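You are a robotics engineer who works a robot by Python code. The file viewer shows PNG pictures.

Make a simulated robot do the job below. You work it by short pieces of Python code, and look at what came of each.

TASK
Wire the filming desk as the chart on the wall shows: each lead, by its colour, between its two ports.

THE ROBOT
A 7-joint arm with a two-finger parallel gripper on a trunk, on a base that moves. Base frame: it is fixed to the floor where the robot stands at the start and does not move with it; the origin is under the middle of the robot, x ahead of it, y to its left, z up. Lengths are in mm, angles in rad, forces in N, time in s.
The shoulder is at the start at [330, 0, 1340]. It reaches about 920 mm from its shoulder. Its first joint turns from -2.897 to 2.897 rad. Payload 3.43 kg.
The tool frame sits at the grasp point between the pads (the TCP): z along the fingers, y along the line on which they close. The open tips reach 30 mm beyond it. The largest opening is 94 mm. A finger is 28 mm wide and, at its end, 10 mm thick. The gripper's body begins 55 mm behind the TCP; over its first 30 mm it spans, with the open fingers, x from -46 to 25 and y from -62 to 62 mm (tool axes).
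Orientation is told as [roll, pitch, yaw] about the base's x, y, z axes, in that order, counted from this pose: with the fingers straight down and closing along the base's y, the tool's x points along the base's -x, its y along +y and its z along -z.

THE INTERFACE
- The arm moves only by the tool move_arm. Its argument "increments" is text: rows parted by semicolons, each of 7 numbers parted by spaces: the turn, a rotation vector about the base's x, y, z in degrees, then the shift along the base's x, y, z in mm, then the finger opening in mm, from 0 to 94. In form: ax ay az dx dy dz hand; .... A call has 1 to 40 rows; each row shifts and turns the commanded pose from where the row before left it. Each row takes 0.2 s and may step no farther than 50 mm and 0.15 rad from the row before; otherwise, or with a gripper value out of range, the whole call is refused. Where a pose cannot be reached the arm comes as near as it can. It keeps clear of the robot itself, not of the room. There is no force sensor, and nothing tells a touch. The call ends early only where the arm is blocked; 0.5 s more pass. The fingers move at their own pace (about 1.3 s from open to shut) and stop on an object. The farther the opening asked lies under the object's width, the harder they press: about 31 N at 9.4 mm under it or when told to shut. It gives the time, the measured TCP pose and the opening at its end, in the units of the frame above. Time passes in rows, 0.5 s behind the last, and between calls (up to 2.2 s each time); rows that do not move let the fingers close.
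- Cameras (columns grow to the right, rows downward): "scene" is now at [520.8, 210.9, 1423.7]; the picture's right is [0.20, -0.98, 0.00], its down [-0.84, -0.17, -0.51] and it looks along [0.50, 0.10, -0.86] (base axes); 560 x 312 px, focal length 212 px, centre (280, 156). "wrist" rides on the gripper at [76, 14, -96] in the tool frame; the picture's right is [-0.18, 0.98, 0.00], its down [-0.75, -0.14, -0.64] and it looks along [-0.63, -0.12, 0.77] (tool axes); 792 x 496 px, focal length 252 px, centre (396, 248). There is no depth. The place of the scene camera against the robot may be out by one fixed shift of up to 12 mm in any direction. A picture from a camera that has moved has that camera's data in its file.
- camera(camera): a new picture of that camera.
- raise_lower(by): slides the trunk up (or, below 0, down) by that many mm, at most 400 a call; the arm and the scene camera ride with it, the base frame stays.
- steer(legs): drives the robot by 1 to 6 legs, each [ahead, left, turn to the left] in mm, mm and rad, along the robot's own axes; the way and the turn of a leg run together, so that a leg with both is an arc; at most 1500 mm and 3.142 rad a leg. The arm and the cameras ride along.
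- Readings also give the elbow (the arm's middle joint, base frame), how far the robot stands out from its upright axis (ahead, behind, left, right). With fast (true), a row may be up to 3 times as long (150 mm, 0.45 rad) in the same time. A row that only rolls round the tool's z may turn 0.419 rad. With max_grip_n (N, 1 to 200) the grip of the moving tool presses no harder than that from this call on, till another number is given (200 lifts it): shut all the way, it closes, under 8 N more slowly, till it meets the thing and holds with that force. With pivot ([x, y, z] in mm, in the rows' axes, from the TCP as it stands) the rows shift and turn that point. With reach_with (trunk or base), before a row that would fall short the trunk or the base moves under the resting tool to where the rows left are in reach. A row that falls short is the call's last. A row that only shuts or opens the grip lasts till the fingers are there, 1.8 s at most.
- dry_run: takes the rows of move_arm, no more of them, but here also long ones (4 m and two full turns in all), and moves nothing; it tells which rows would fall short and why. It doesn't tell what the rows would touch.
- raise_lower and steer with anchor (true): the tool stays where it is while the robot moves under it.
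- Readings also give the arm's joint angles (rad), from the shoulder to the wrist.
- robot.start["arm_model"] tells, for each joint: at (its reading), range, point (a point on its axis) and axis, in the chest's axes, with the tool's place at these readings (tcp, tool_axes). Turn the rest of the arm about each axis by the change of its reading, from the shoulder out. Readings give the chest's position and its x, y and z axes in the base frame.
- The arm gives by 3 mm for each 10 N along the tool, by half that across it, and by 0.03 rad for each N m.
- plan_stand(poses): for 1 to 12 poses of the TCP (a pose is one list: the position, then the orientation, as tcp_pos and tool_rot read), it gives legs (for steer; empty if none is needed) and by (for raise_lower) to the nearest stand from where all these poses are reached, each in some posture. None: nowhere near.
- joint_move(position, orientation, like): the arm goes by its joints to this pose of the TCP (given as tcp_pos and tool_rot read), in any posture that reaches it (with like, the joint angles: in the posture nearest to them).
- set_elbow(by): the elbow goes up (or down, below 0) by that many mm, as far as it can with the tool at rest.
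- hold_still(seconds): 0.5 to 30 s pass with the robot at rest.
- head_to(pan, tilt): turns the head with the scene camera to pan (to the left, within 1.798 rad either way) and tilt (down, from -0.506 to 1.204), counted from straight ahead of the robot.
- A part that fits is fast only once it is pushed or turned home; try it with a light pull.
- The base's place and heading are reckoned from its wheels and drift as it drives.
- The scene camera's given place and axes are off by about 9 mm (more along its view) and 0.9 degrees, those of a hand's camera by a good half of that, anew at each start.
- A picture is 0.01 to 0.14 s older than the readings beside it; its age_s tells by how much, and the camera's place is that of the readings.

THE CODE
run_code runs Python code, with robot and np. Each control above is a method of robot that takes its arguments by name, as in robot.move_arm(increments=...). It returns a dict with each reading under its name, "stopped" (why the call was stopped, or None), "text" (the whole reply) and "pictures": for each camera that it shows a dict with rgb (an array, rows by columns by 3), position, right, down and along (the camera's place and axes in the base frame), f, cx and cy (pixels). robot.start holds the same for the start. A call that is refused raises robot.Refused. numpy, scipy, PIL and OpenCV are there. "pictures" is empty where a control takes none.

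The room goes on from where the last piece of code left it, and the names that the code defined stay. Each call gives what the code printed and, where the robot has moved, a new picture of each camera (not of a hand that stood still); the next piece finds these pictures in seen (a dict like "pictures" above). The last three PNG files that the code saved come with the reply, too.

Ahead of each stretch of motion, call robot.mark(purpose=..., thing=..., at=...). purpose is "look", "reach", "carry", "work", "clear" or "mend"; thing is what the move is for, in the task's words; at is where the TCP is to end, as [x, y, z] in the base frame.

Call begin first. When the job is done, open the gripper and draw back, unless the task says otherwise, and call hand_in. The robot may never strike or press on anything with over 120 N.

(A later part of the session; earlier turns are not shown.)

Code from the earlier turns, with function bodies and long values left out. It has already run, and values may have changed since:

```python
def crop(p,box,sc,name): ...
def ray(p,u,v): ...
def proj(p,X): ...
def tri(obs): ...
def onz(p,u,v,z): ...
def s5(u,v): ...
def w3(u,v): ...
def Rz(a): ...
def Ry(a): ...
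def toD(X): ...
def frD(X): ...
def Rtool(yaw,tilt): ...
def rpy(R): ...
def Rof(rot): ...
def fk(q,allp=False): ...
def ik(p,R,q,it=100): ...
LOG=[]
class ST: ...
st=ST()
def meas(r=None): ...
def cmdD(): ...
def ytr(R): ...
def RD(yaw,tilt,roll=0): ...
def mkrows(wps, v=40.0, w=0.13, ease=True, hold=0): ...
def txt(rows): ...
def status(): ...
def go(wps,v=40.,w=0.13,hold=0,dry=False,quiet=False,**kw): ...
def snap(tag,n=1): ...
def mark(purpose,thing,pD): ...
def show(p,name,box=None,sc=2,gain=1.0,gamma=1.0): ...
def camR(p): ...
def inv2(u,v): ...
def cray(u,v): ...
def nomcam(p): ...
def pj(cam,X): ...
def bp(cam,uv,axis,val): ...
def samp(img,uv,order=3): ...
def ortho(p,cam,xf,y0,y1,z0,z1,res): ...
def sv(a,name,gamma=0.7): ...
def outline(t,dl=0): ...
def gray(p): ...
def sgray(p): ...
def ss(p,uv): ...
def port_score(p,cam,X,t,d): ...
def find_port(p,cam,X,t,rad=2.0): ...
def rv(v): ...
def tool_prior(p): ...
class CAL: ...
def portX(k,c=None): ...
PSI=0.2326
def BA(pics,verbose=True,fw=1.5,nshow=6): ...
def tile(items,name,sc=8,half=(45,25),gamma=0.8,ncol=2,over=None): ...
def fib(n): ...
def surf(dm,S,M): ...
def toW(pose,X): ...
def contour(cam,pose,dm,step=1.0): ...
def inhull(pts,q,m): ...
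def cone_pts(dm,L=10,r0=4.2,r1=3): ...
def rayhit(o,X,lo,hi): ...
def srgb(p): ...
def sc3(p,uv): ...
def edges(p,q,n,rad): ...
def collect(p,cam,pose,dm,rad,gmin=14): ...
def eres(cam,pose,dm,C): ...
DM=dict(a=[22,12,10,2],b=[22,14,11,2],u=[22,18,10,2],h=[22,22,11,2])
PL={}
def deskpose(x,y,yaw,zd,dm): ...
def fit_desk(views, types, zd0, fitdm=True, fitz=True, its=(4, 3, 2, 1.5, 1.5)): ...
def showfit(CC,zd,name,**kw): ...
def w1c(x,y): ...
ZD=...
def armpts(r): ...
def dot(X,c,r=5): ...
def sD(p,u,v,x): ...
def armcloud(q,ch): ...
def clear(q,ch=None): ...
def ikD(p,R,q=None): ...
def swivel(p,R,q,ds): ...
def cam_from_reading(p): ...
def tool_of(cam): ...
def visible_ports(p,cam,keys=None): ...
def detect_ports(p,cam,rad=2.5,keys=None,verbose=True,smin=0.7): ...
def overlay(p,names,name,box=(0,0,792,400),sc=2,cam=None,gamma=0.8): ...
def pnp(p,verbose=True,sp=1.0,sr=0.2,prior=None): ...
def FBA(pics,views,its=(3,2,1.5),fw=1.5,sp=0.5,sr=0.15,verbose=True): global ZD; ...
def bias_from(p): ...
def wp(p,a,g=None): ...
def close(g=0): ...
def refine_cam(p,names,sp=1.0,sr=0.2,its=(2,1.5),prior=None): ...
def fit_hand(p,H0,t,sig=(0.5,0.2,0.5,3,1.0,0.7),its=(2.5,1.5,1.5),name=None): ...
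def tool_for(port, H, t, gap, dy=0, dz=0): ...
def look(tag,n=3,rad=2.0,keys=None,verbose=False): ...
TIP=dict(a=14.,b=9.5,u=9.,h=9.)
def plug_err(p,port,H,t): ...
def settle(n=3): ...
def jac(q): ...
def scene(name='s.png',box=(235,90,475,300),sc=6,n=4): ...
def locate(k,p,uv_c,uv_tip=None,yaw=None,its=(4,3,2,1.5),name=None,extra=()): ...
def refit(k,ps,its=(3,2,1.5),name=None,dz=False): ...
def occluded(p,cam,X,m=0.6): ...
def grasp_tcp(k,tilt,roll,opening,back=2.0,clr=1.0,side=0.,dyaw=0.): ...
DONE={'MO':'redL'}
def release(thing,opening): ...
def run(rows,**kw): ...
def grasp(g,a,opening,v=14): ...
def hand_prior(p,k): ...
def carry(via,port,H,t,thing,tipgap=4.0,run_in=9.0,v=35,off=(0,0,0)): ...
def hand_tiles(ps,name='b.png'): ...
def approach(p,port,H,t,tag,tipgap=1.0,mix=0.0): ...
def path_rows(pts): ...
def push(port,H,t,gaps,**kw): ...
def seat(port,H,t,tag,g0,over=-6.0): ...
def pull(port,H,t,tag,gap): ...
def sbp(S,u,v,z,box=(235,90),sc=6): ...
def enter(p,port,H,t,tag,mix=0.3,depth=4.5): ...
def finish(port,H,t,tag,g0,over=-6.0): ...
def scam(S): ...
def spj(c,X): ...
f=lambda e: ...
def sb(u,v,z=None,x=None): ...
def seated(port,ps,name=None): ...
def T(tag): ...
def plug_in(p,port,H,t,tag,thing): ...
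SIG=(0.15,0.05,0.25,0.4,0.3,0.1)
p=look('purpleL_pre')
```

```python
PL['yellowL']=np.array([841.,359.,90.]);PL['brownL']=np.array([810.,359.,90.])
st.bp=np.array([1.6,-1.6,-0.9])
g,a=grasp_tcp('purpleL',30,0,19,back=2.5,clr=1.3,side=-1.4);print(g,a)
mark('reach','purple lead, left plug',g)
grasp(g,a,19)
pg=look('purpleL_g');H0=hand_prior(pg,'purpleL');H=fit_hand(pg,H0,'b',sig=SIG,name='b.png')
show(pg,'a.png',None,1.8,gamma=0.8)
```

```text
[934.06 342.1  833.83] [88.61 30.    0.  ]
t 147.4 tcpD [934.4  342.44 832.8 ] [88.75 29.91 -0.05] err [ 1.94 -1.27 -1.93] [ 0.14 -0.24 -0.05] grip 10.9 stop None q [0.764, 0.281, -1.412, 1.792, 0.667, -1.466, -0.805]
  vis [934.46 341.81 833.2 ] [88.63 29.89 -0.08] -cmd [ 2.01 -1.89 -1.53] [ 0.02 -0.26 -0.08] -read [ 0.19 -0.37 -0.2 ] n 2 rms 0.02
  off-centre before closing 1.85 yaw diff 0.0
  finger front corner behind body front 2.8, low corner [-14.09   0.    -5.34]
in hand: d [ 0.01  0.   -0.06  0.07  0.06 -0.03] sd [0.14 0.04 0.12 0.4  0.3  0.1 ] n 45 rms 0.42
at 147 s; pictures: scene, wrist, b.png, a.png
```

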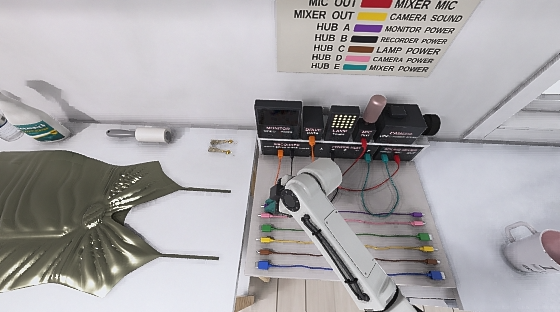

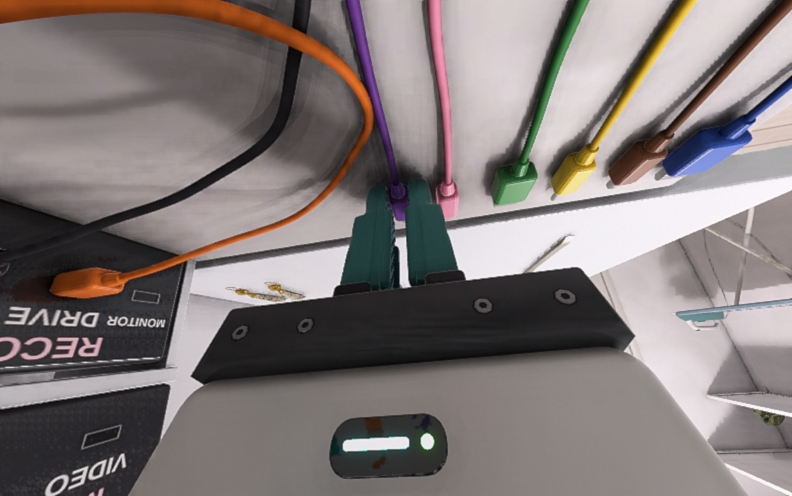

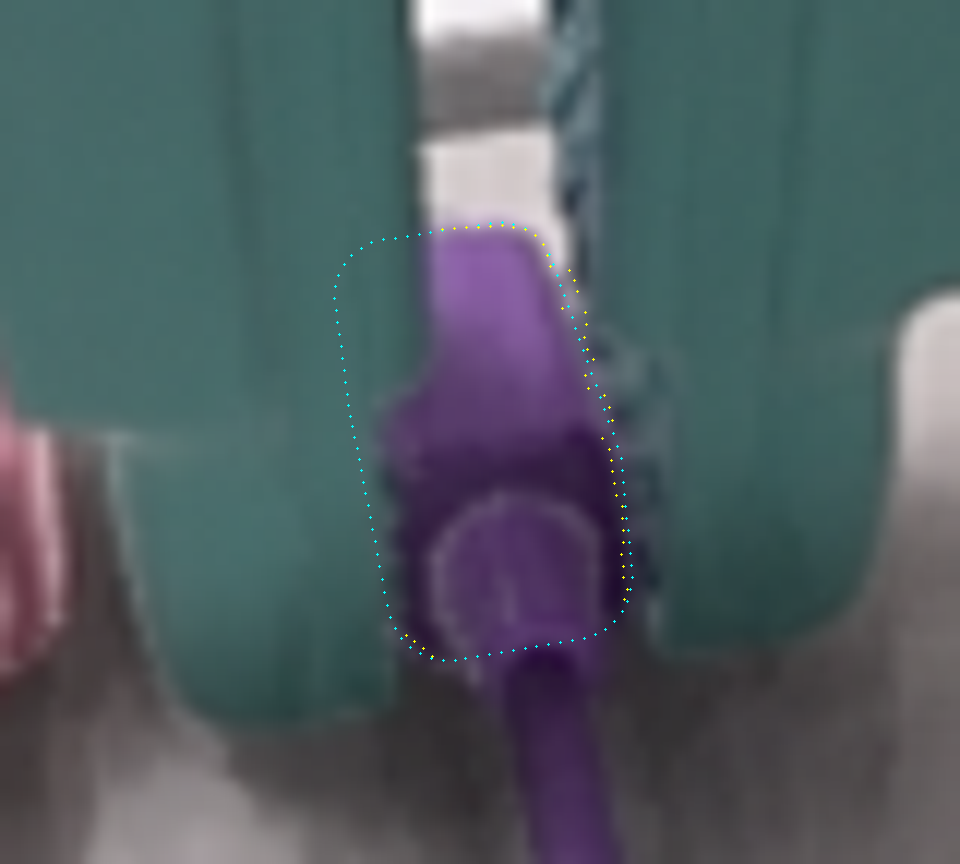

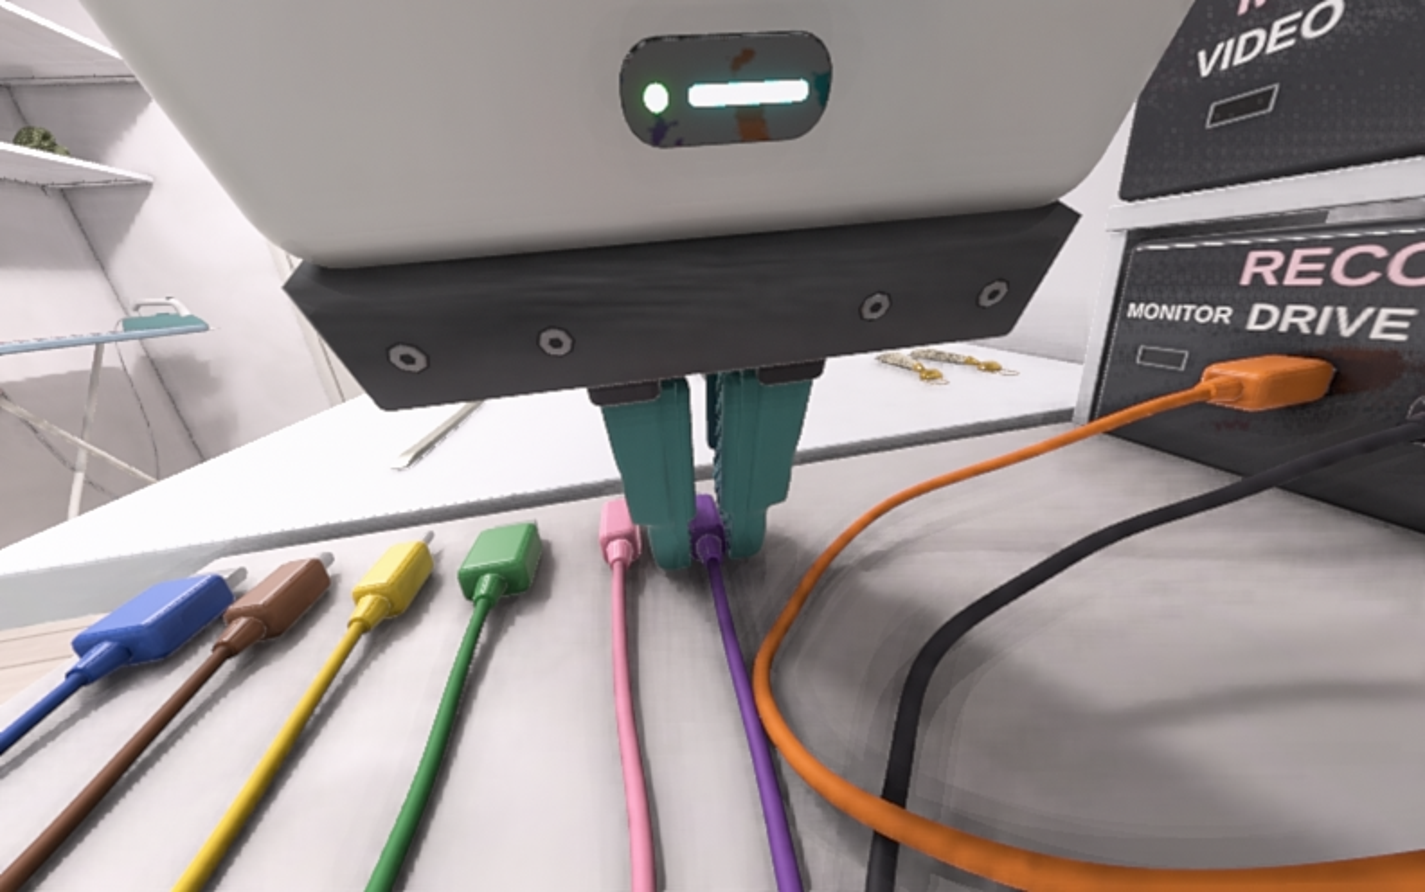

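```python
st.bp=np.array([1.0,-1.3,-0.8])
via=[((917,336,856),(93,30,0),0),((888,312,900),(82,30,0),0),((960,304,945),(35,30,0),0),((1030,312,948),(5,30,0),0)]
h1,a1=tool_for('MP',H,'b',TIP['b']+3.5);print(h1,a1)
go(via+[(h1,a1,0)],v=35,dry=True)
carry(via,'MP',H,'b','purple lead, left plug to MONITOR POWER',tipgap=3.5,run_in=7)
p=look('MP_pre');plug_err(p,'MP',H,'b');hand_tiles([pg,p]);show(p,'a.png',None,1.8,gamma=0.8);S=scene()
```

```text
[1075.35  315.16  944.14] [ 0.17 29.95  0.  ]
16 every row is in reach
rows 19
t 151.3 tcpD [1077.47  315.63  942.6 ] [ 0.05 29.91 -0.15] err [ 3.12 -0.82 -2.34] [-0.11 -0.19 -0.15] grip 10.7 stop None q [0.321, 0.552, -1.204, 1.691, 0.105, -1.56, 0.929]
  vis [1076.02  314.54  943.31] [ 0.06 29.91 -0.09] -cmd [ 1.67 -1.91 -1.63] [-0.1  -0.19 -0.09] -read [-1.21 -1.03  0.31] n 8 rms 0.08
  MP: tip [-2.85 -0.73 -0.86] gap 12.35 yaw -0.10 pitch -0.04 roll -0.02
at 151 s; pictures: scene, wrist, b.png, a.png, s.png
```

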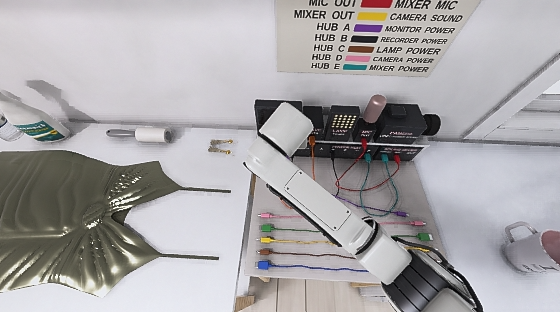

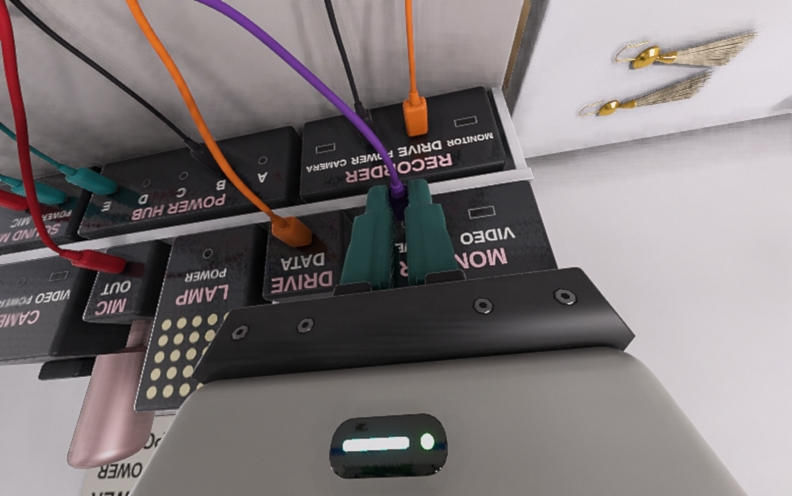

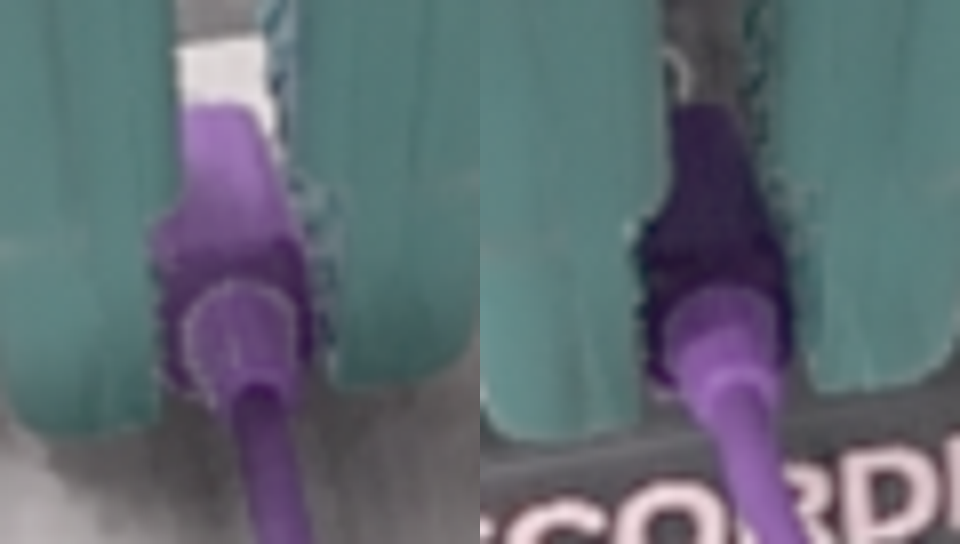

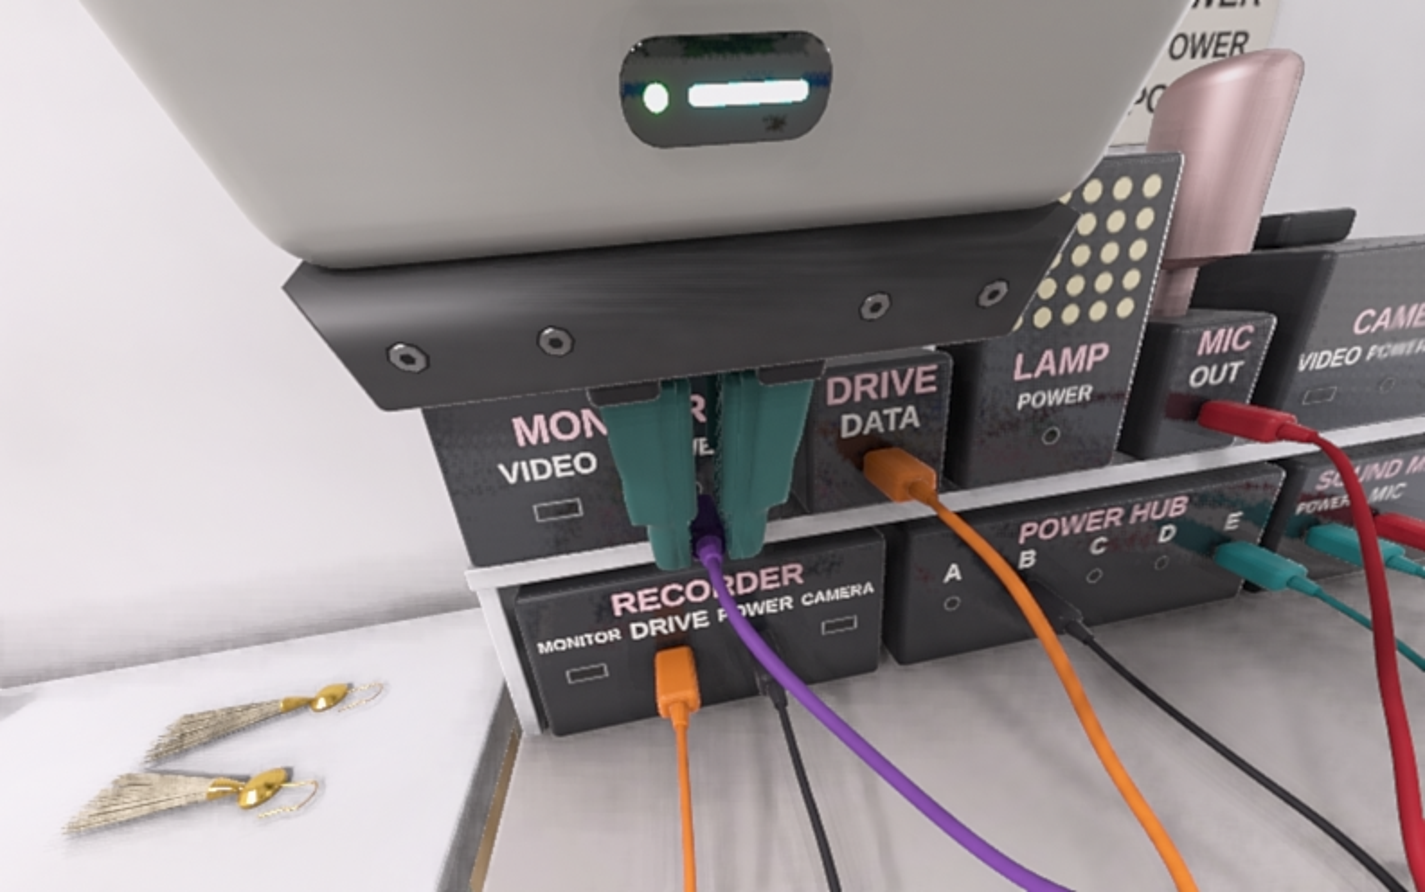

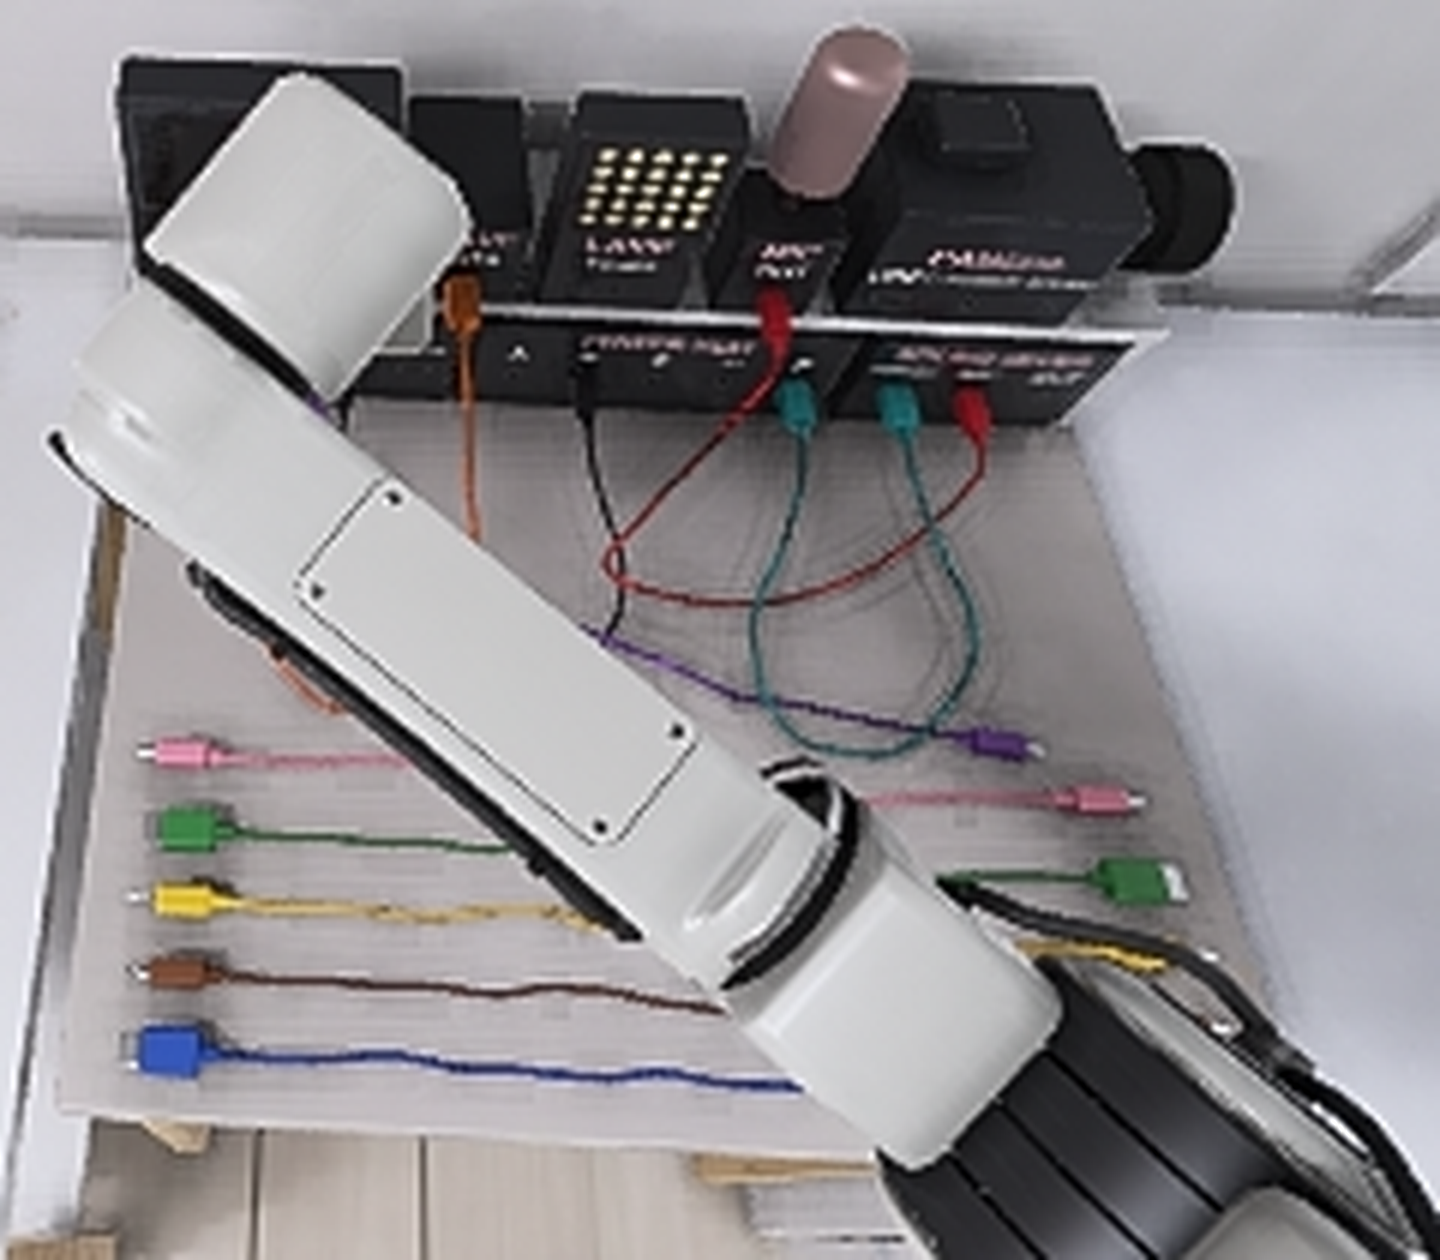

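```python
print({k:v for k,v in st.r.items() if k not in('text','pictures')})
print(clear(st.r['joint angles']))
plug_in(p,'MP',H,'b','MP','purple lead, left plug into MONITOR POWER')
```

```text
{'stopped': None, 'time_s': 151.3, 'tcp_pos': [975.7, 555.5, 942.6], 'tool_rot': [-0.003, -0.522, 0.235], 'gripper_width': 10.7, 'joint angles': [0.321, 0.552, -1.204, 1.691, 0.105, -1.56, 0.929], 'elbow': [692.6, 258.9, 1033.7], "joints allow a turn about the tool's z of": [2.443, -5.236], 'trunk travel left (down, up)': [-535.0, 75.0], 'robot x, y, heading': [164.5, 171.6, 0.229], 'stands out': [903.0, 450.0, 319.0, 312.0], 'chest position': [487.0, 243.5, 1339.5], 'chest axes': [[0.9736, 0.2281, -0.0002], [-0.2281, 0.9736, -0.0001], [0.0002, 0.0001, 1.0]], 'head pan, tilt': [0.049, 1.0]}
(np.float64(54.6), array([1066.,  315., 1058.]), array([ 974.,  315., 1121.]), np.float64(997.0))
  MP: tip [-2.85 -0.73 -0.86] gap 12.35 yaw -0.10 pitch -0.04 roll -0.02
  MP: tip [-2.85 -0.73 -0.86] gap 12.35 yaw -0.10 pitch -0.04 roll -0.02
t 152.7 tcpD [1080.1   316.76  944.8 ] [-0.   29.79 -0.25] err [-1.78 -0.15 -0.72] [-0.24 -0.34 -0.31] grip 10.7 stop None q [0.307, 0.567, -1.194, 1.67, 0.117, -1.555, 0.93]
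  vis [1082.07  315.27  944.22] [ 0.03 29.74 -0.23] -cmd [ 0.19 -1.63 -1.3 ] [-0.21 -0.39 -0.29] -read [ 0.72 -0.72  0.04] n 7 rms 0.05
  MP: tip [ 3.12 -0.11 -0.06] gap 6.38 yaw -0.14 pitch -0.21 roll -0.16
t 153.7 tcpD [1089.53  317.09  943.8 ] [ 0.2  29.45 -0.2 ] err [-3.35  0.16 -1.72] [-0.04 -0.68 -0.26] grip 10.7 stop None q [0.293, 0.586, -1.183, 1.644, 0.136, -1.545, 0.929]
  vis [1089.18  315.23  944.37] [ 0.12 29.51 -0.24] -cmd [-3.7  -1.7  -1.15] [-0.12 -0.62 -0.3 ] -read [ 0.09 -0.95  0.39] n 7 rms 0.05
  MP: tip [10.11 -0.1  -0.07] gap -0.61 yaw -0.04 pitch -0.44 roll -0.17
t 154.4 tcpD [1089.05  316.8   943.3 ] [ 0.43 30.42  0.2 ] err [ 3.26 -0.12 -2.22] [0.19 0.29 0.13] grip 10.7 stop None q [0.316, 0.583, -1.21, 1.656, 0.127, -1.531, 0.939]
  vis [1088.7   315.02  943.86] [ 0.26 30.41  0.04] -cmd [ 2.9  -1.9  -1.66] [ 0.02  0.28 -0.02] -read [ 0.31 -1.16  0.05] n 7 rms 0.04
  MP: tip [10.07 -0.09  0.04] gap -0.57 yaw 0.09 pitch 0.45 roll 0.11
at 154 s; pictures: scene, wrist, b.png
```

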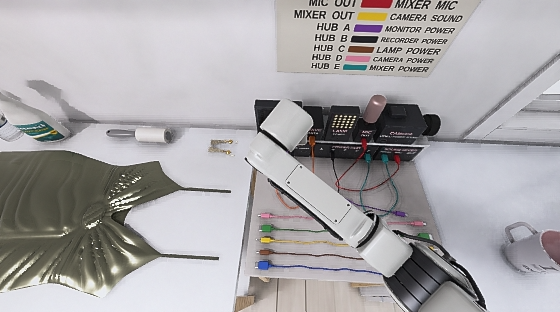

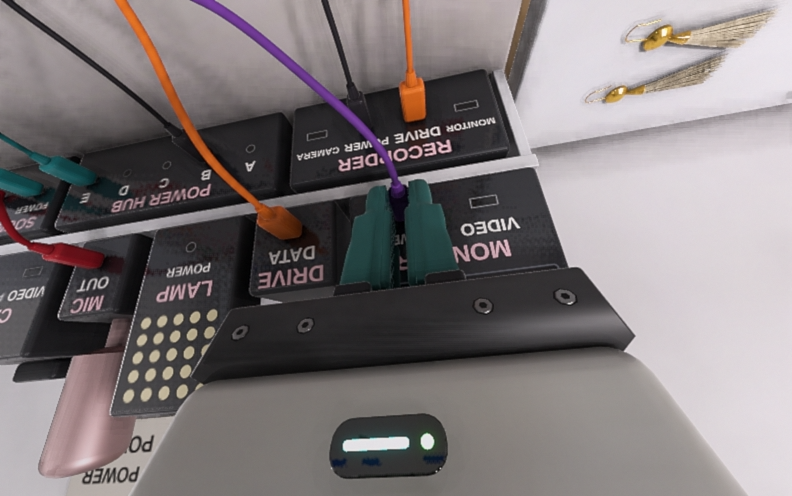

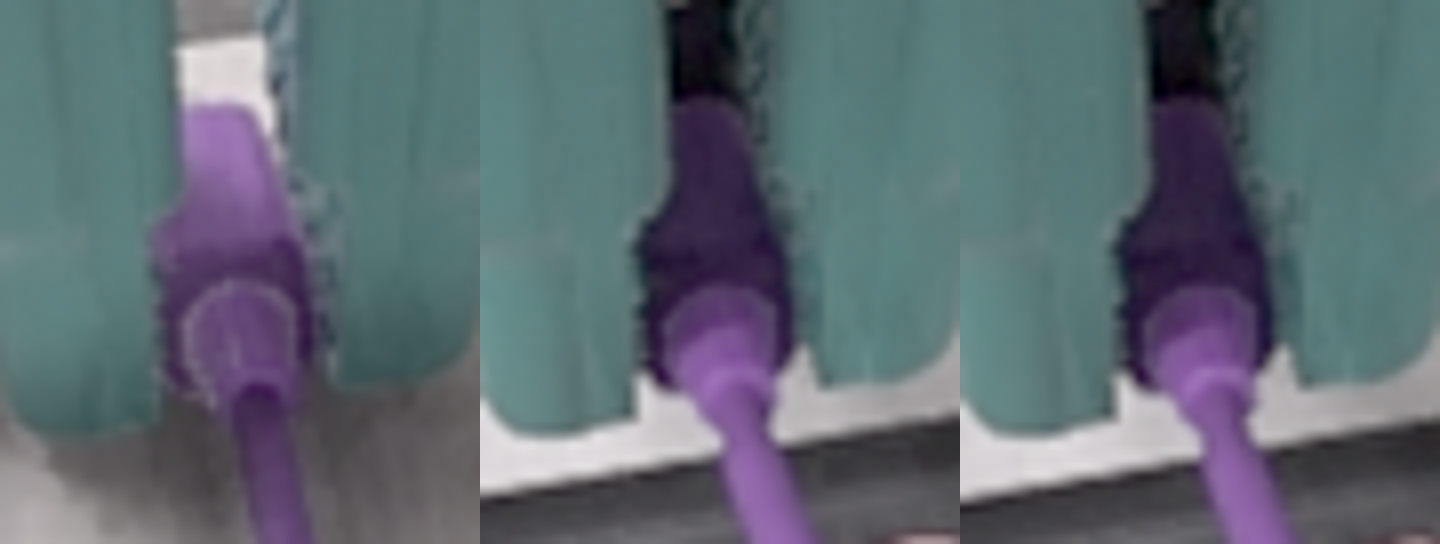

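```python
DONE['MP']=dict(H=H) if isinstance(DONE,dict) else None
S=scene()
for n,uv in dict(purple=(1003,745),purple_tip=(1043,750),pink=(1100,800),pink_tip=(1143,802),green=(1135,882),teal1=(930,735),teal2=(860,757),teal3=(972,660)).items(): print(n,sb(*uv,z=ZD+6))
print(PL['greenR'],PL['pinkR'])
```

```text
purple [932.62 -35.21 805.55]
purple_tip [931.11 -54.02 805.55]
pink [908.13 -74.47 805.55]
pink_tip [908.2  -94.64 805.55]
green [871.1  -79.31 805.55]
teal1 [935.83  -0.79 805.55]
teal2 [923.18  35.62 805.55]
teal3 [975.85 -30.89 805.55]
[872.61 -78.96 -87.21] [910.03 -73.23 -93.02]
at 154 s; pictures: s.png
```

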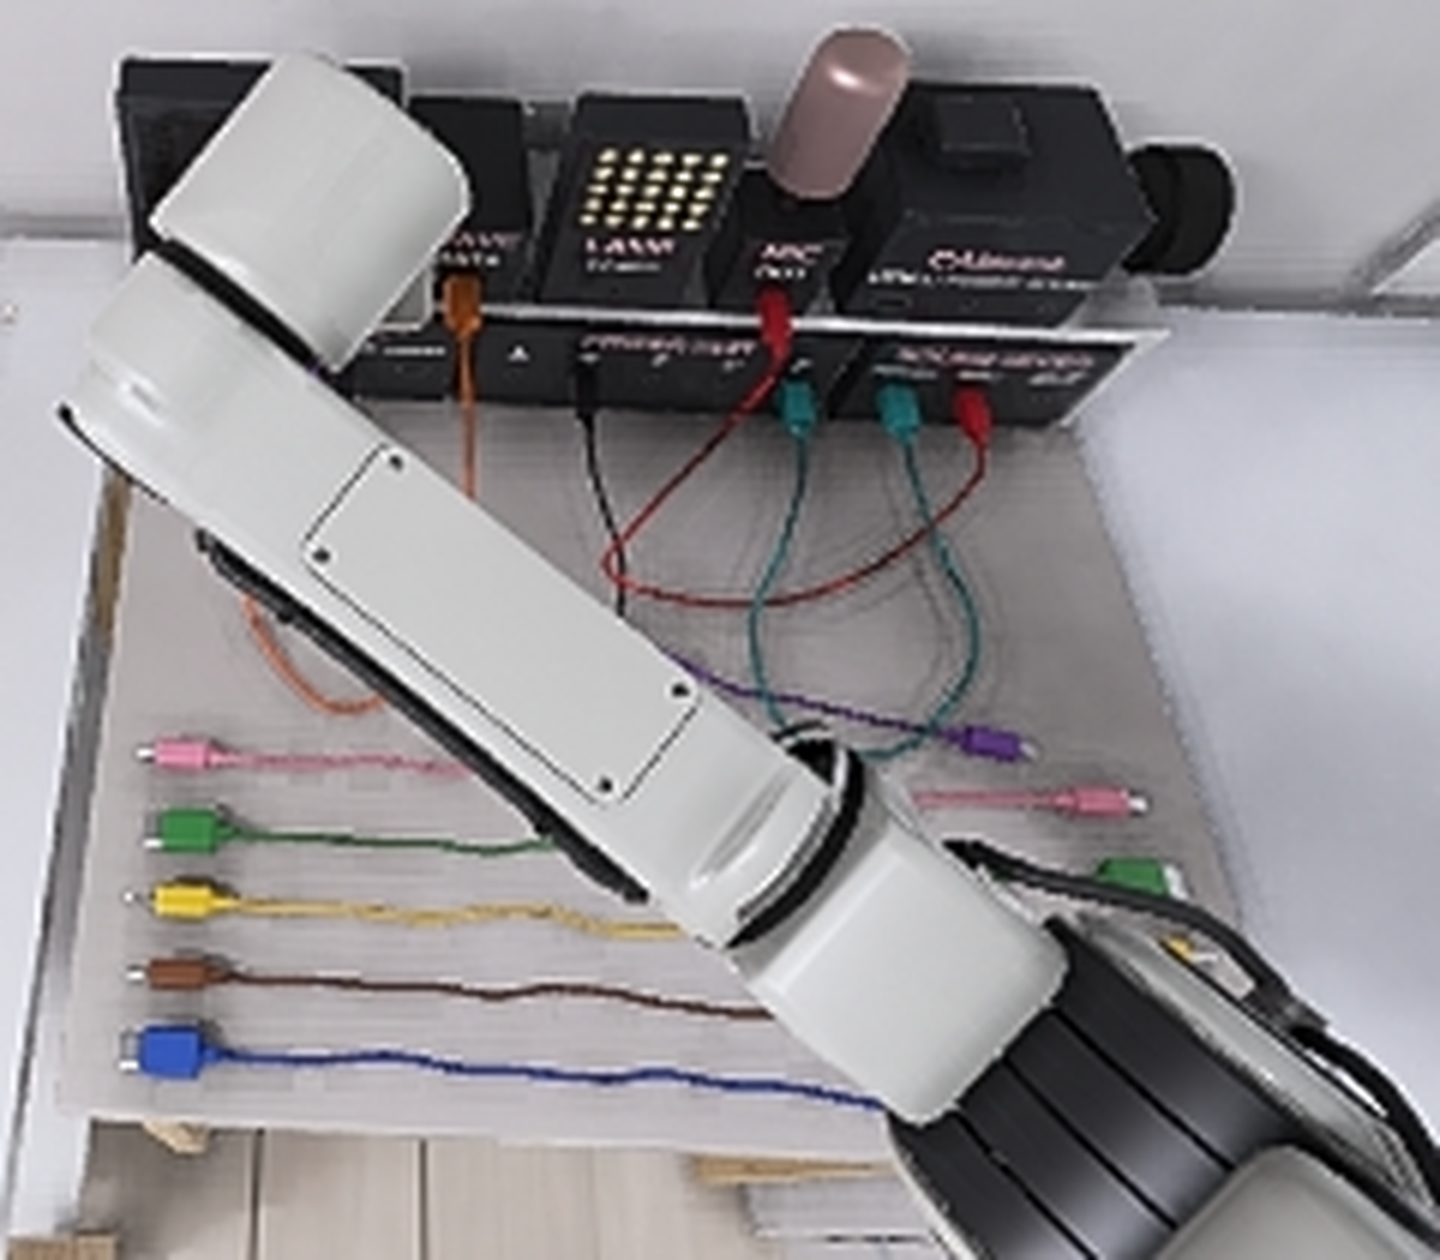

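```python
c=sb(993,743,z=ZD+6)+[0.8,0,0];print(c)
PL['purpleR']=np.array([c[0],c[1],-97.]);PL['pinkR']=np.array([908.5,-73.8,-91.])
st.bp=np.array([1.0,-1.3,-0.8]);st.ba=np.array([0,-0.15,0])
g,a=grasp_tcp('purpleR',34,0,22,back=2.5,clr=1.3);print(g,a)
p0=cmdD()[0]
W=[(p0+[-16,0,32],(0,30,0),20),((1020,230,985),(-30,31,0),22),((955,50,935),(-84,33,0),22),wp(g+[1,6,26],a,22)]
go(W,v=45,dry=True)
release('purple lead, left plug',20)
mark('reach','purple lead, right plug',g)
go(W,v=45,hold=1)
p=look('purpleR_pre');refit('purpleR',[p],its=(4,3,2,1.5),name='b.png');refit('pinkR',[p]);show(p,'a.png',None,1.8,gamma=0.8);S=scene()
print(st.r['elbow'],clear(st.r['joint angles']))
```

```text
[934.17 -30.59 805.55]
[936.35 -12.84 833.55] [-97.  34.   0.]
18 every row is in reach
t 155.2 tcpD [1086.57  313.68  943.4 ] [ 0.4  30.02  0.15] err [ 0.77 -3.23 -2.12] [ 0.16 -0.11  0.08] grip 19.6 stop None q [0.318, 0.581, -1.21, 1.66, 0.133, -1.536, 0.934]
t 159.3 tcpD [936.43  -9.92 860.2 ] [-97.02  34.09   0.19] err [ 0.08 -4.38 -0.15] [-0.02 -0.06  0.19] grip 21.8 stop None q [0.372, 0.157, -0.524, 1.595, -0.518, -1.855, 1.714]
  vis [936.14 -10.43 860.35] [-97.    34.09   0.18] -cmd [-0.21 -4.88 -0.01] [ 0.   -0.06  0.18] -read [0. 0. 0.] n 1 rms 0.00
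   purpleR [934.18 -29.53 -99.24  -0.  ] [(84, 0.2)]
   pinkR [908.14 -73.09 -88.5    0.  ] [(34, 0.14)]
[577.9, 249.9, 977.6] (np.float64(124.5), array([ 995.,   74., 1041.]), array([ 950.,  105., 1030.]), np.float64(913.0))
at 159 s; pictures: scene, wrist, b.png, a.png, s.png
```

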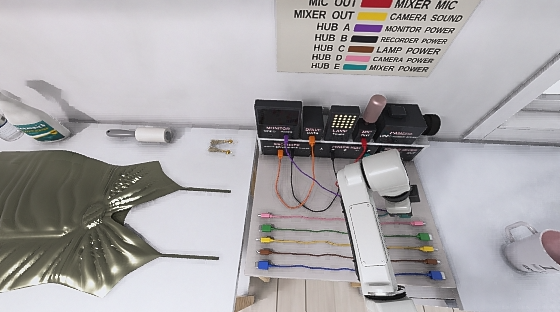

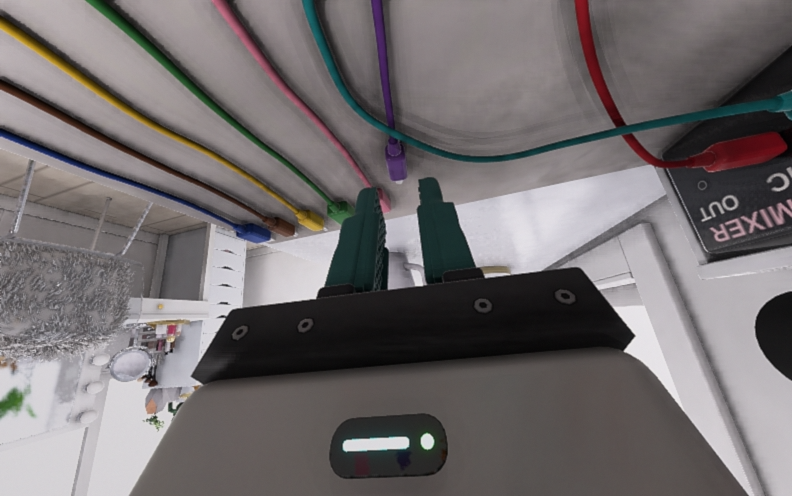

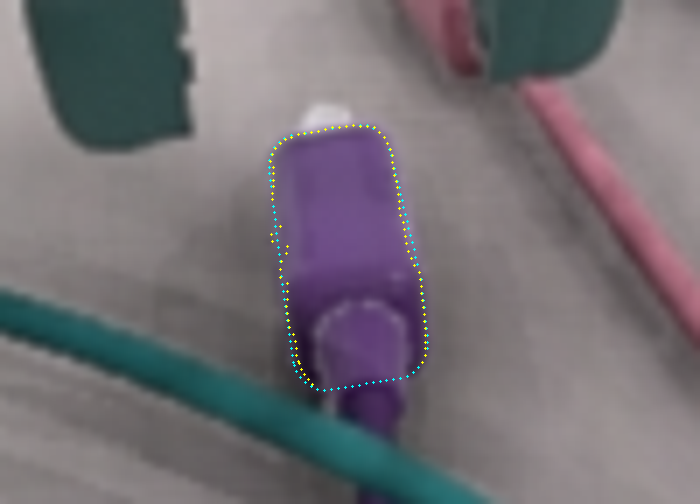

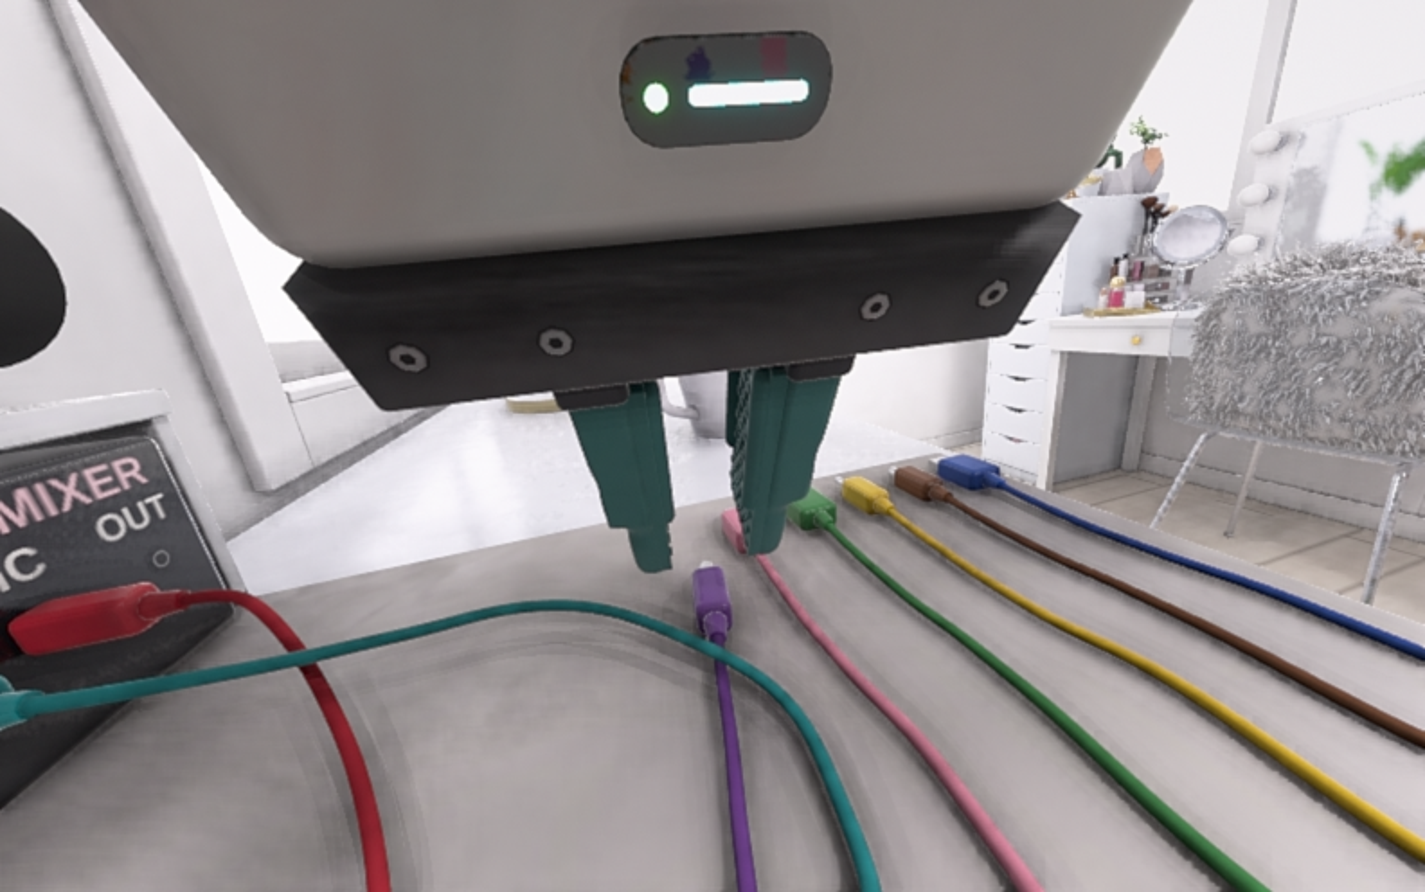

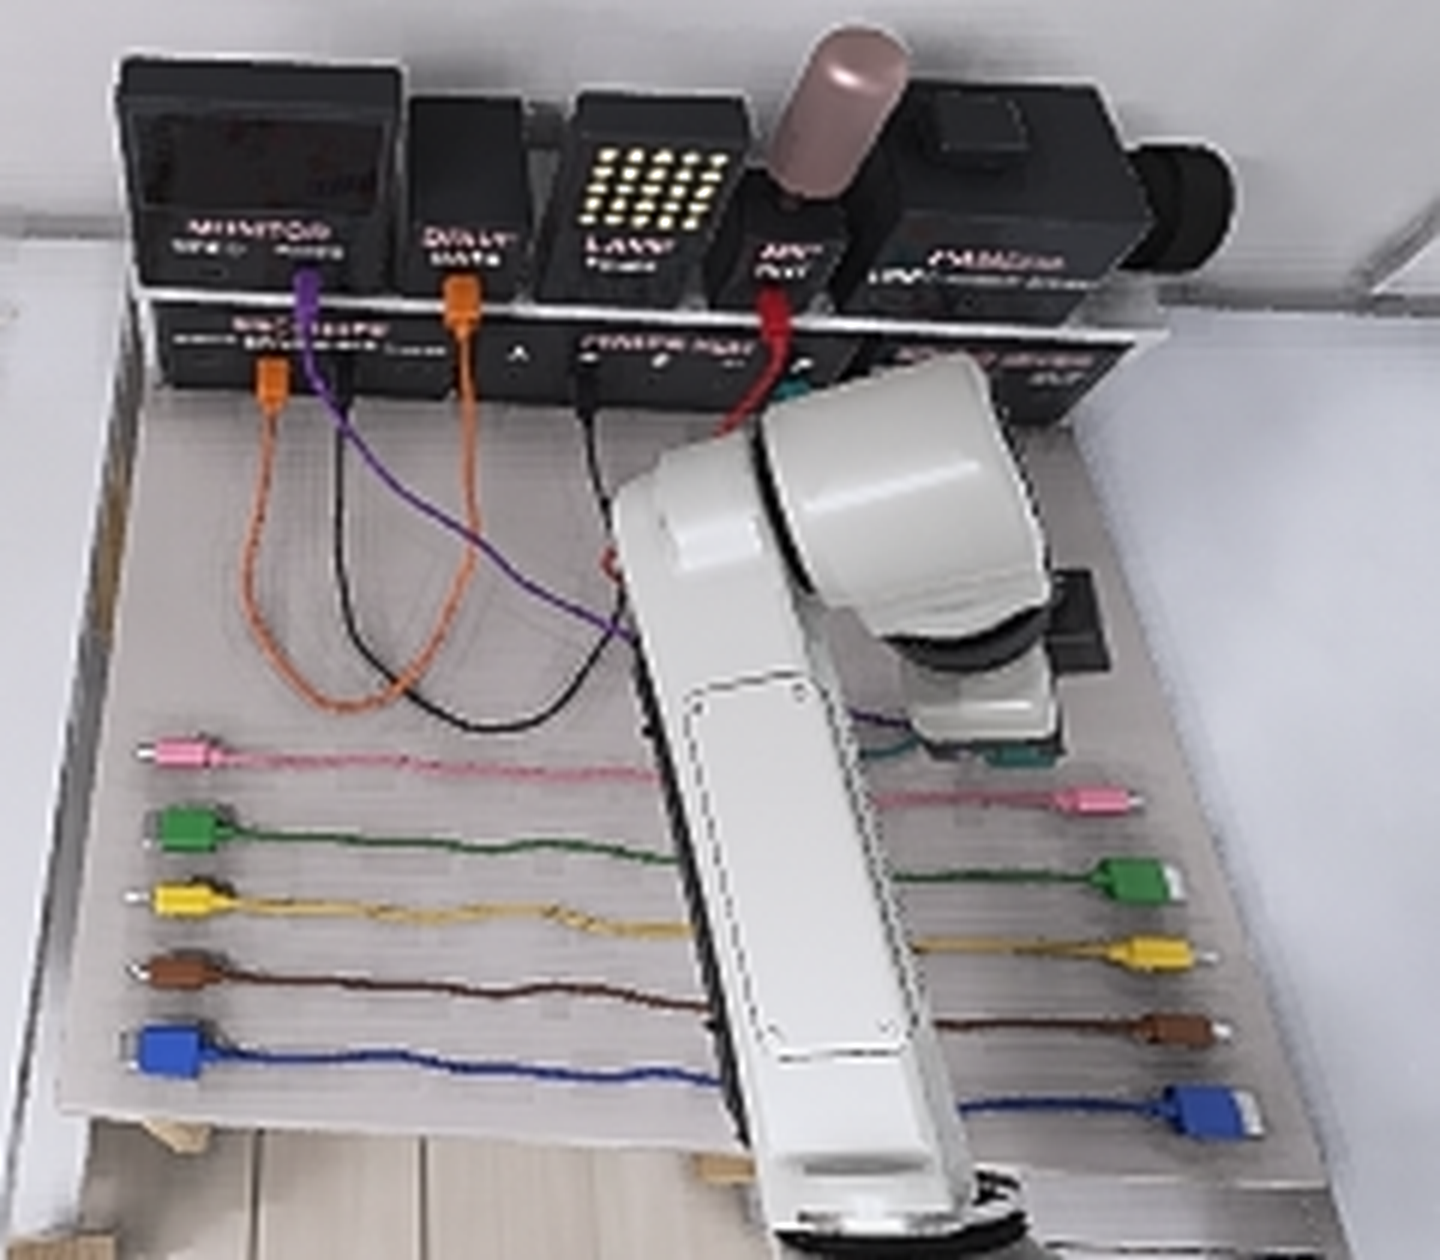

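```python
def wb(p,u,v,z,sc=1.8): return bp(p['cam'],(792-u/sc,496-v/sc),2,z)
for z in (802,807,812,817):
    print(z,'wrist',[wb(p,u,v,z)[:2].round(1).tolist() for u,v in [(450,620),(560,605),(620,613),(680,635),(720,652),(760,680),(820,750)]])
    print('    scene',[sb(u,v,z)[:2].round(1).tolist() for u,v in [(977,630),(972,665),(958,700),(930,733),(900,750),(860,757)]])
```

```text
802 wrist [[1027.0, -61.9], [987.1, -54.1], [965.7, -39.7], [947.8, -19.8], [937.9, -7.4], [930.5, 7.2], [925.1, 31.6]]
    scene [[993.9, -39.5], [974.6, -32.2], [955.7, -20.7], [938.1, -2.8], [928.8, 13.8], [924.3, 34.0]]
807 wrist [[1023.6, -53.5], [985.8, -46.0], [965.5, -32.4], [948.5, -13.5], [939.0, -1.7], [932.0, 12.2], [926.9, 35.3]]
    scene [[991.7, -36.6], [972.6, -29.4], [953.8, -18.0], [936.3, -0.3], [927.1, 16.2], [922.7, 36.3]]
812 wrist [[1020.3, -45.1], [984.4, -38.0], [965.2, -25.1], [949.1, -7.2], [940.1, 4.0], [933.5, 17.1], [928.7, 39.0]]
    scene [[989.5, -33.8], [970.6, -26.6], [952.0, -15.3], [934.6, 2.3], [925.5, 18.6], [921.1, 38.5]]
817 wrist [[1016.9, -36.6], [983.1, -30.0], [965.0, -17.8], [949.8, -0.9], [941.3, 9.6], [935.1, 22.1], [930.5, 42.7]]
    scene [[987.3, -30.9], [968.5, -23.8], [950.1, -12.5], [932.9, 4.9], [923.8, 21.1], [919.5, 40.8]]
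at 159 s; pictures: none, as the robot has not moved
```

```python
for q in LOG:
    if 'cam' in q and 'cmd' in q:
        tp,tR=tool_of(q['cam']);pc,Rc=toD(q['cmd'][0]),Rz(-PSI)@q['cmd'][1]
        tg=q.get('tag','')
        if tg.endswith('_g') or tg.endswith('_pre'): print(tg,(tp-pc).round(1),(ytr(tR)-ytr(Rc)).round(2),len(q.get('obs',{})))
```

```text
redL_pre [-0.4  0.2 -1. ] [-0.27  0.19  0.16] 4
redR_pre [0.1 1.5 0.7] [-0.24 -0.02  0.02] 3
blackL_pre [-0.3 -0.2 -2.1] [-0.01 -0.12 -0.1 ] 3
blackR_pre [ 1.7 -1.3 -0.7] [ 0.16 -0.13 -0.17] 2
tealR_pre [ 1.5 -2.4  0.1] [-0.19 -0.21  0.16] 1
tealL_pre [ 3.1 -1.  -0.3] [ 0.09 -0.28 -0.01] 3
orangeL_pre [-0.  -2.6  0.4] [ 0.02 -0.18 -0.01] 3
orangeR_pre [ 2.1 -1.3 -1. ] [ 0.02 -0.24 -0.16] 1
purpleL_pre [ 1.9 -1.7 -1. ] [-0.   -0.24 -0.17] 2
purpleL_g [ 2.  -1.9 -1.5] [ 0.02 -0.26 -0.08] 2
MP_pre [ 1.7 -1.9 -1.6] [-0.1  -0.19 -0.09] 8
purpleR_pre [-0.2 -4.9 -0. ] [ 0.   -0.06  0.18] 1
at 159 s; pictures: none, as the robot has not moved
```

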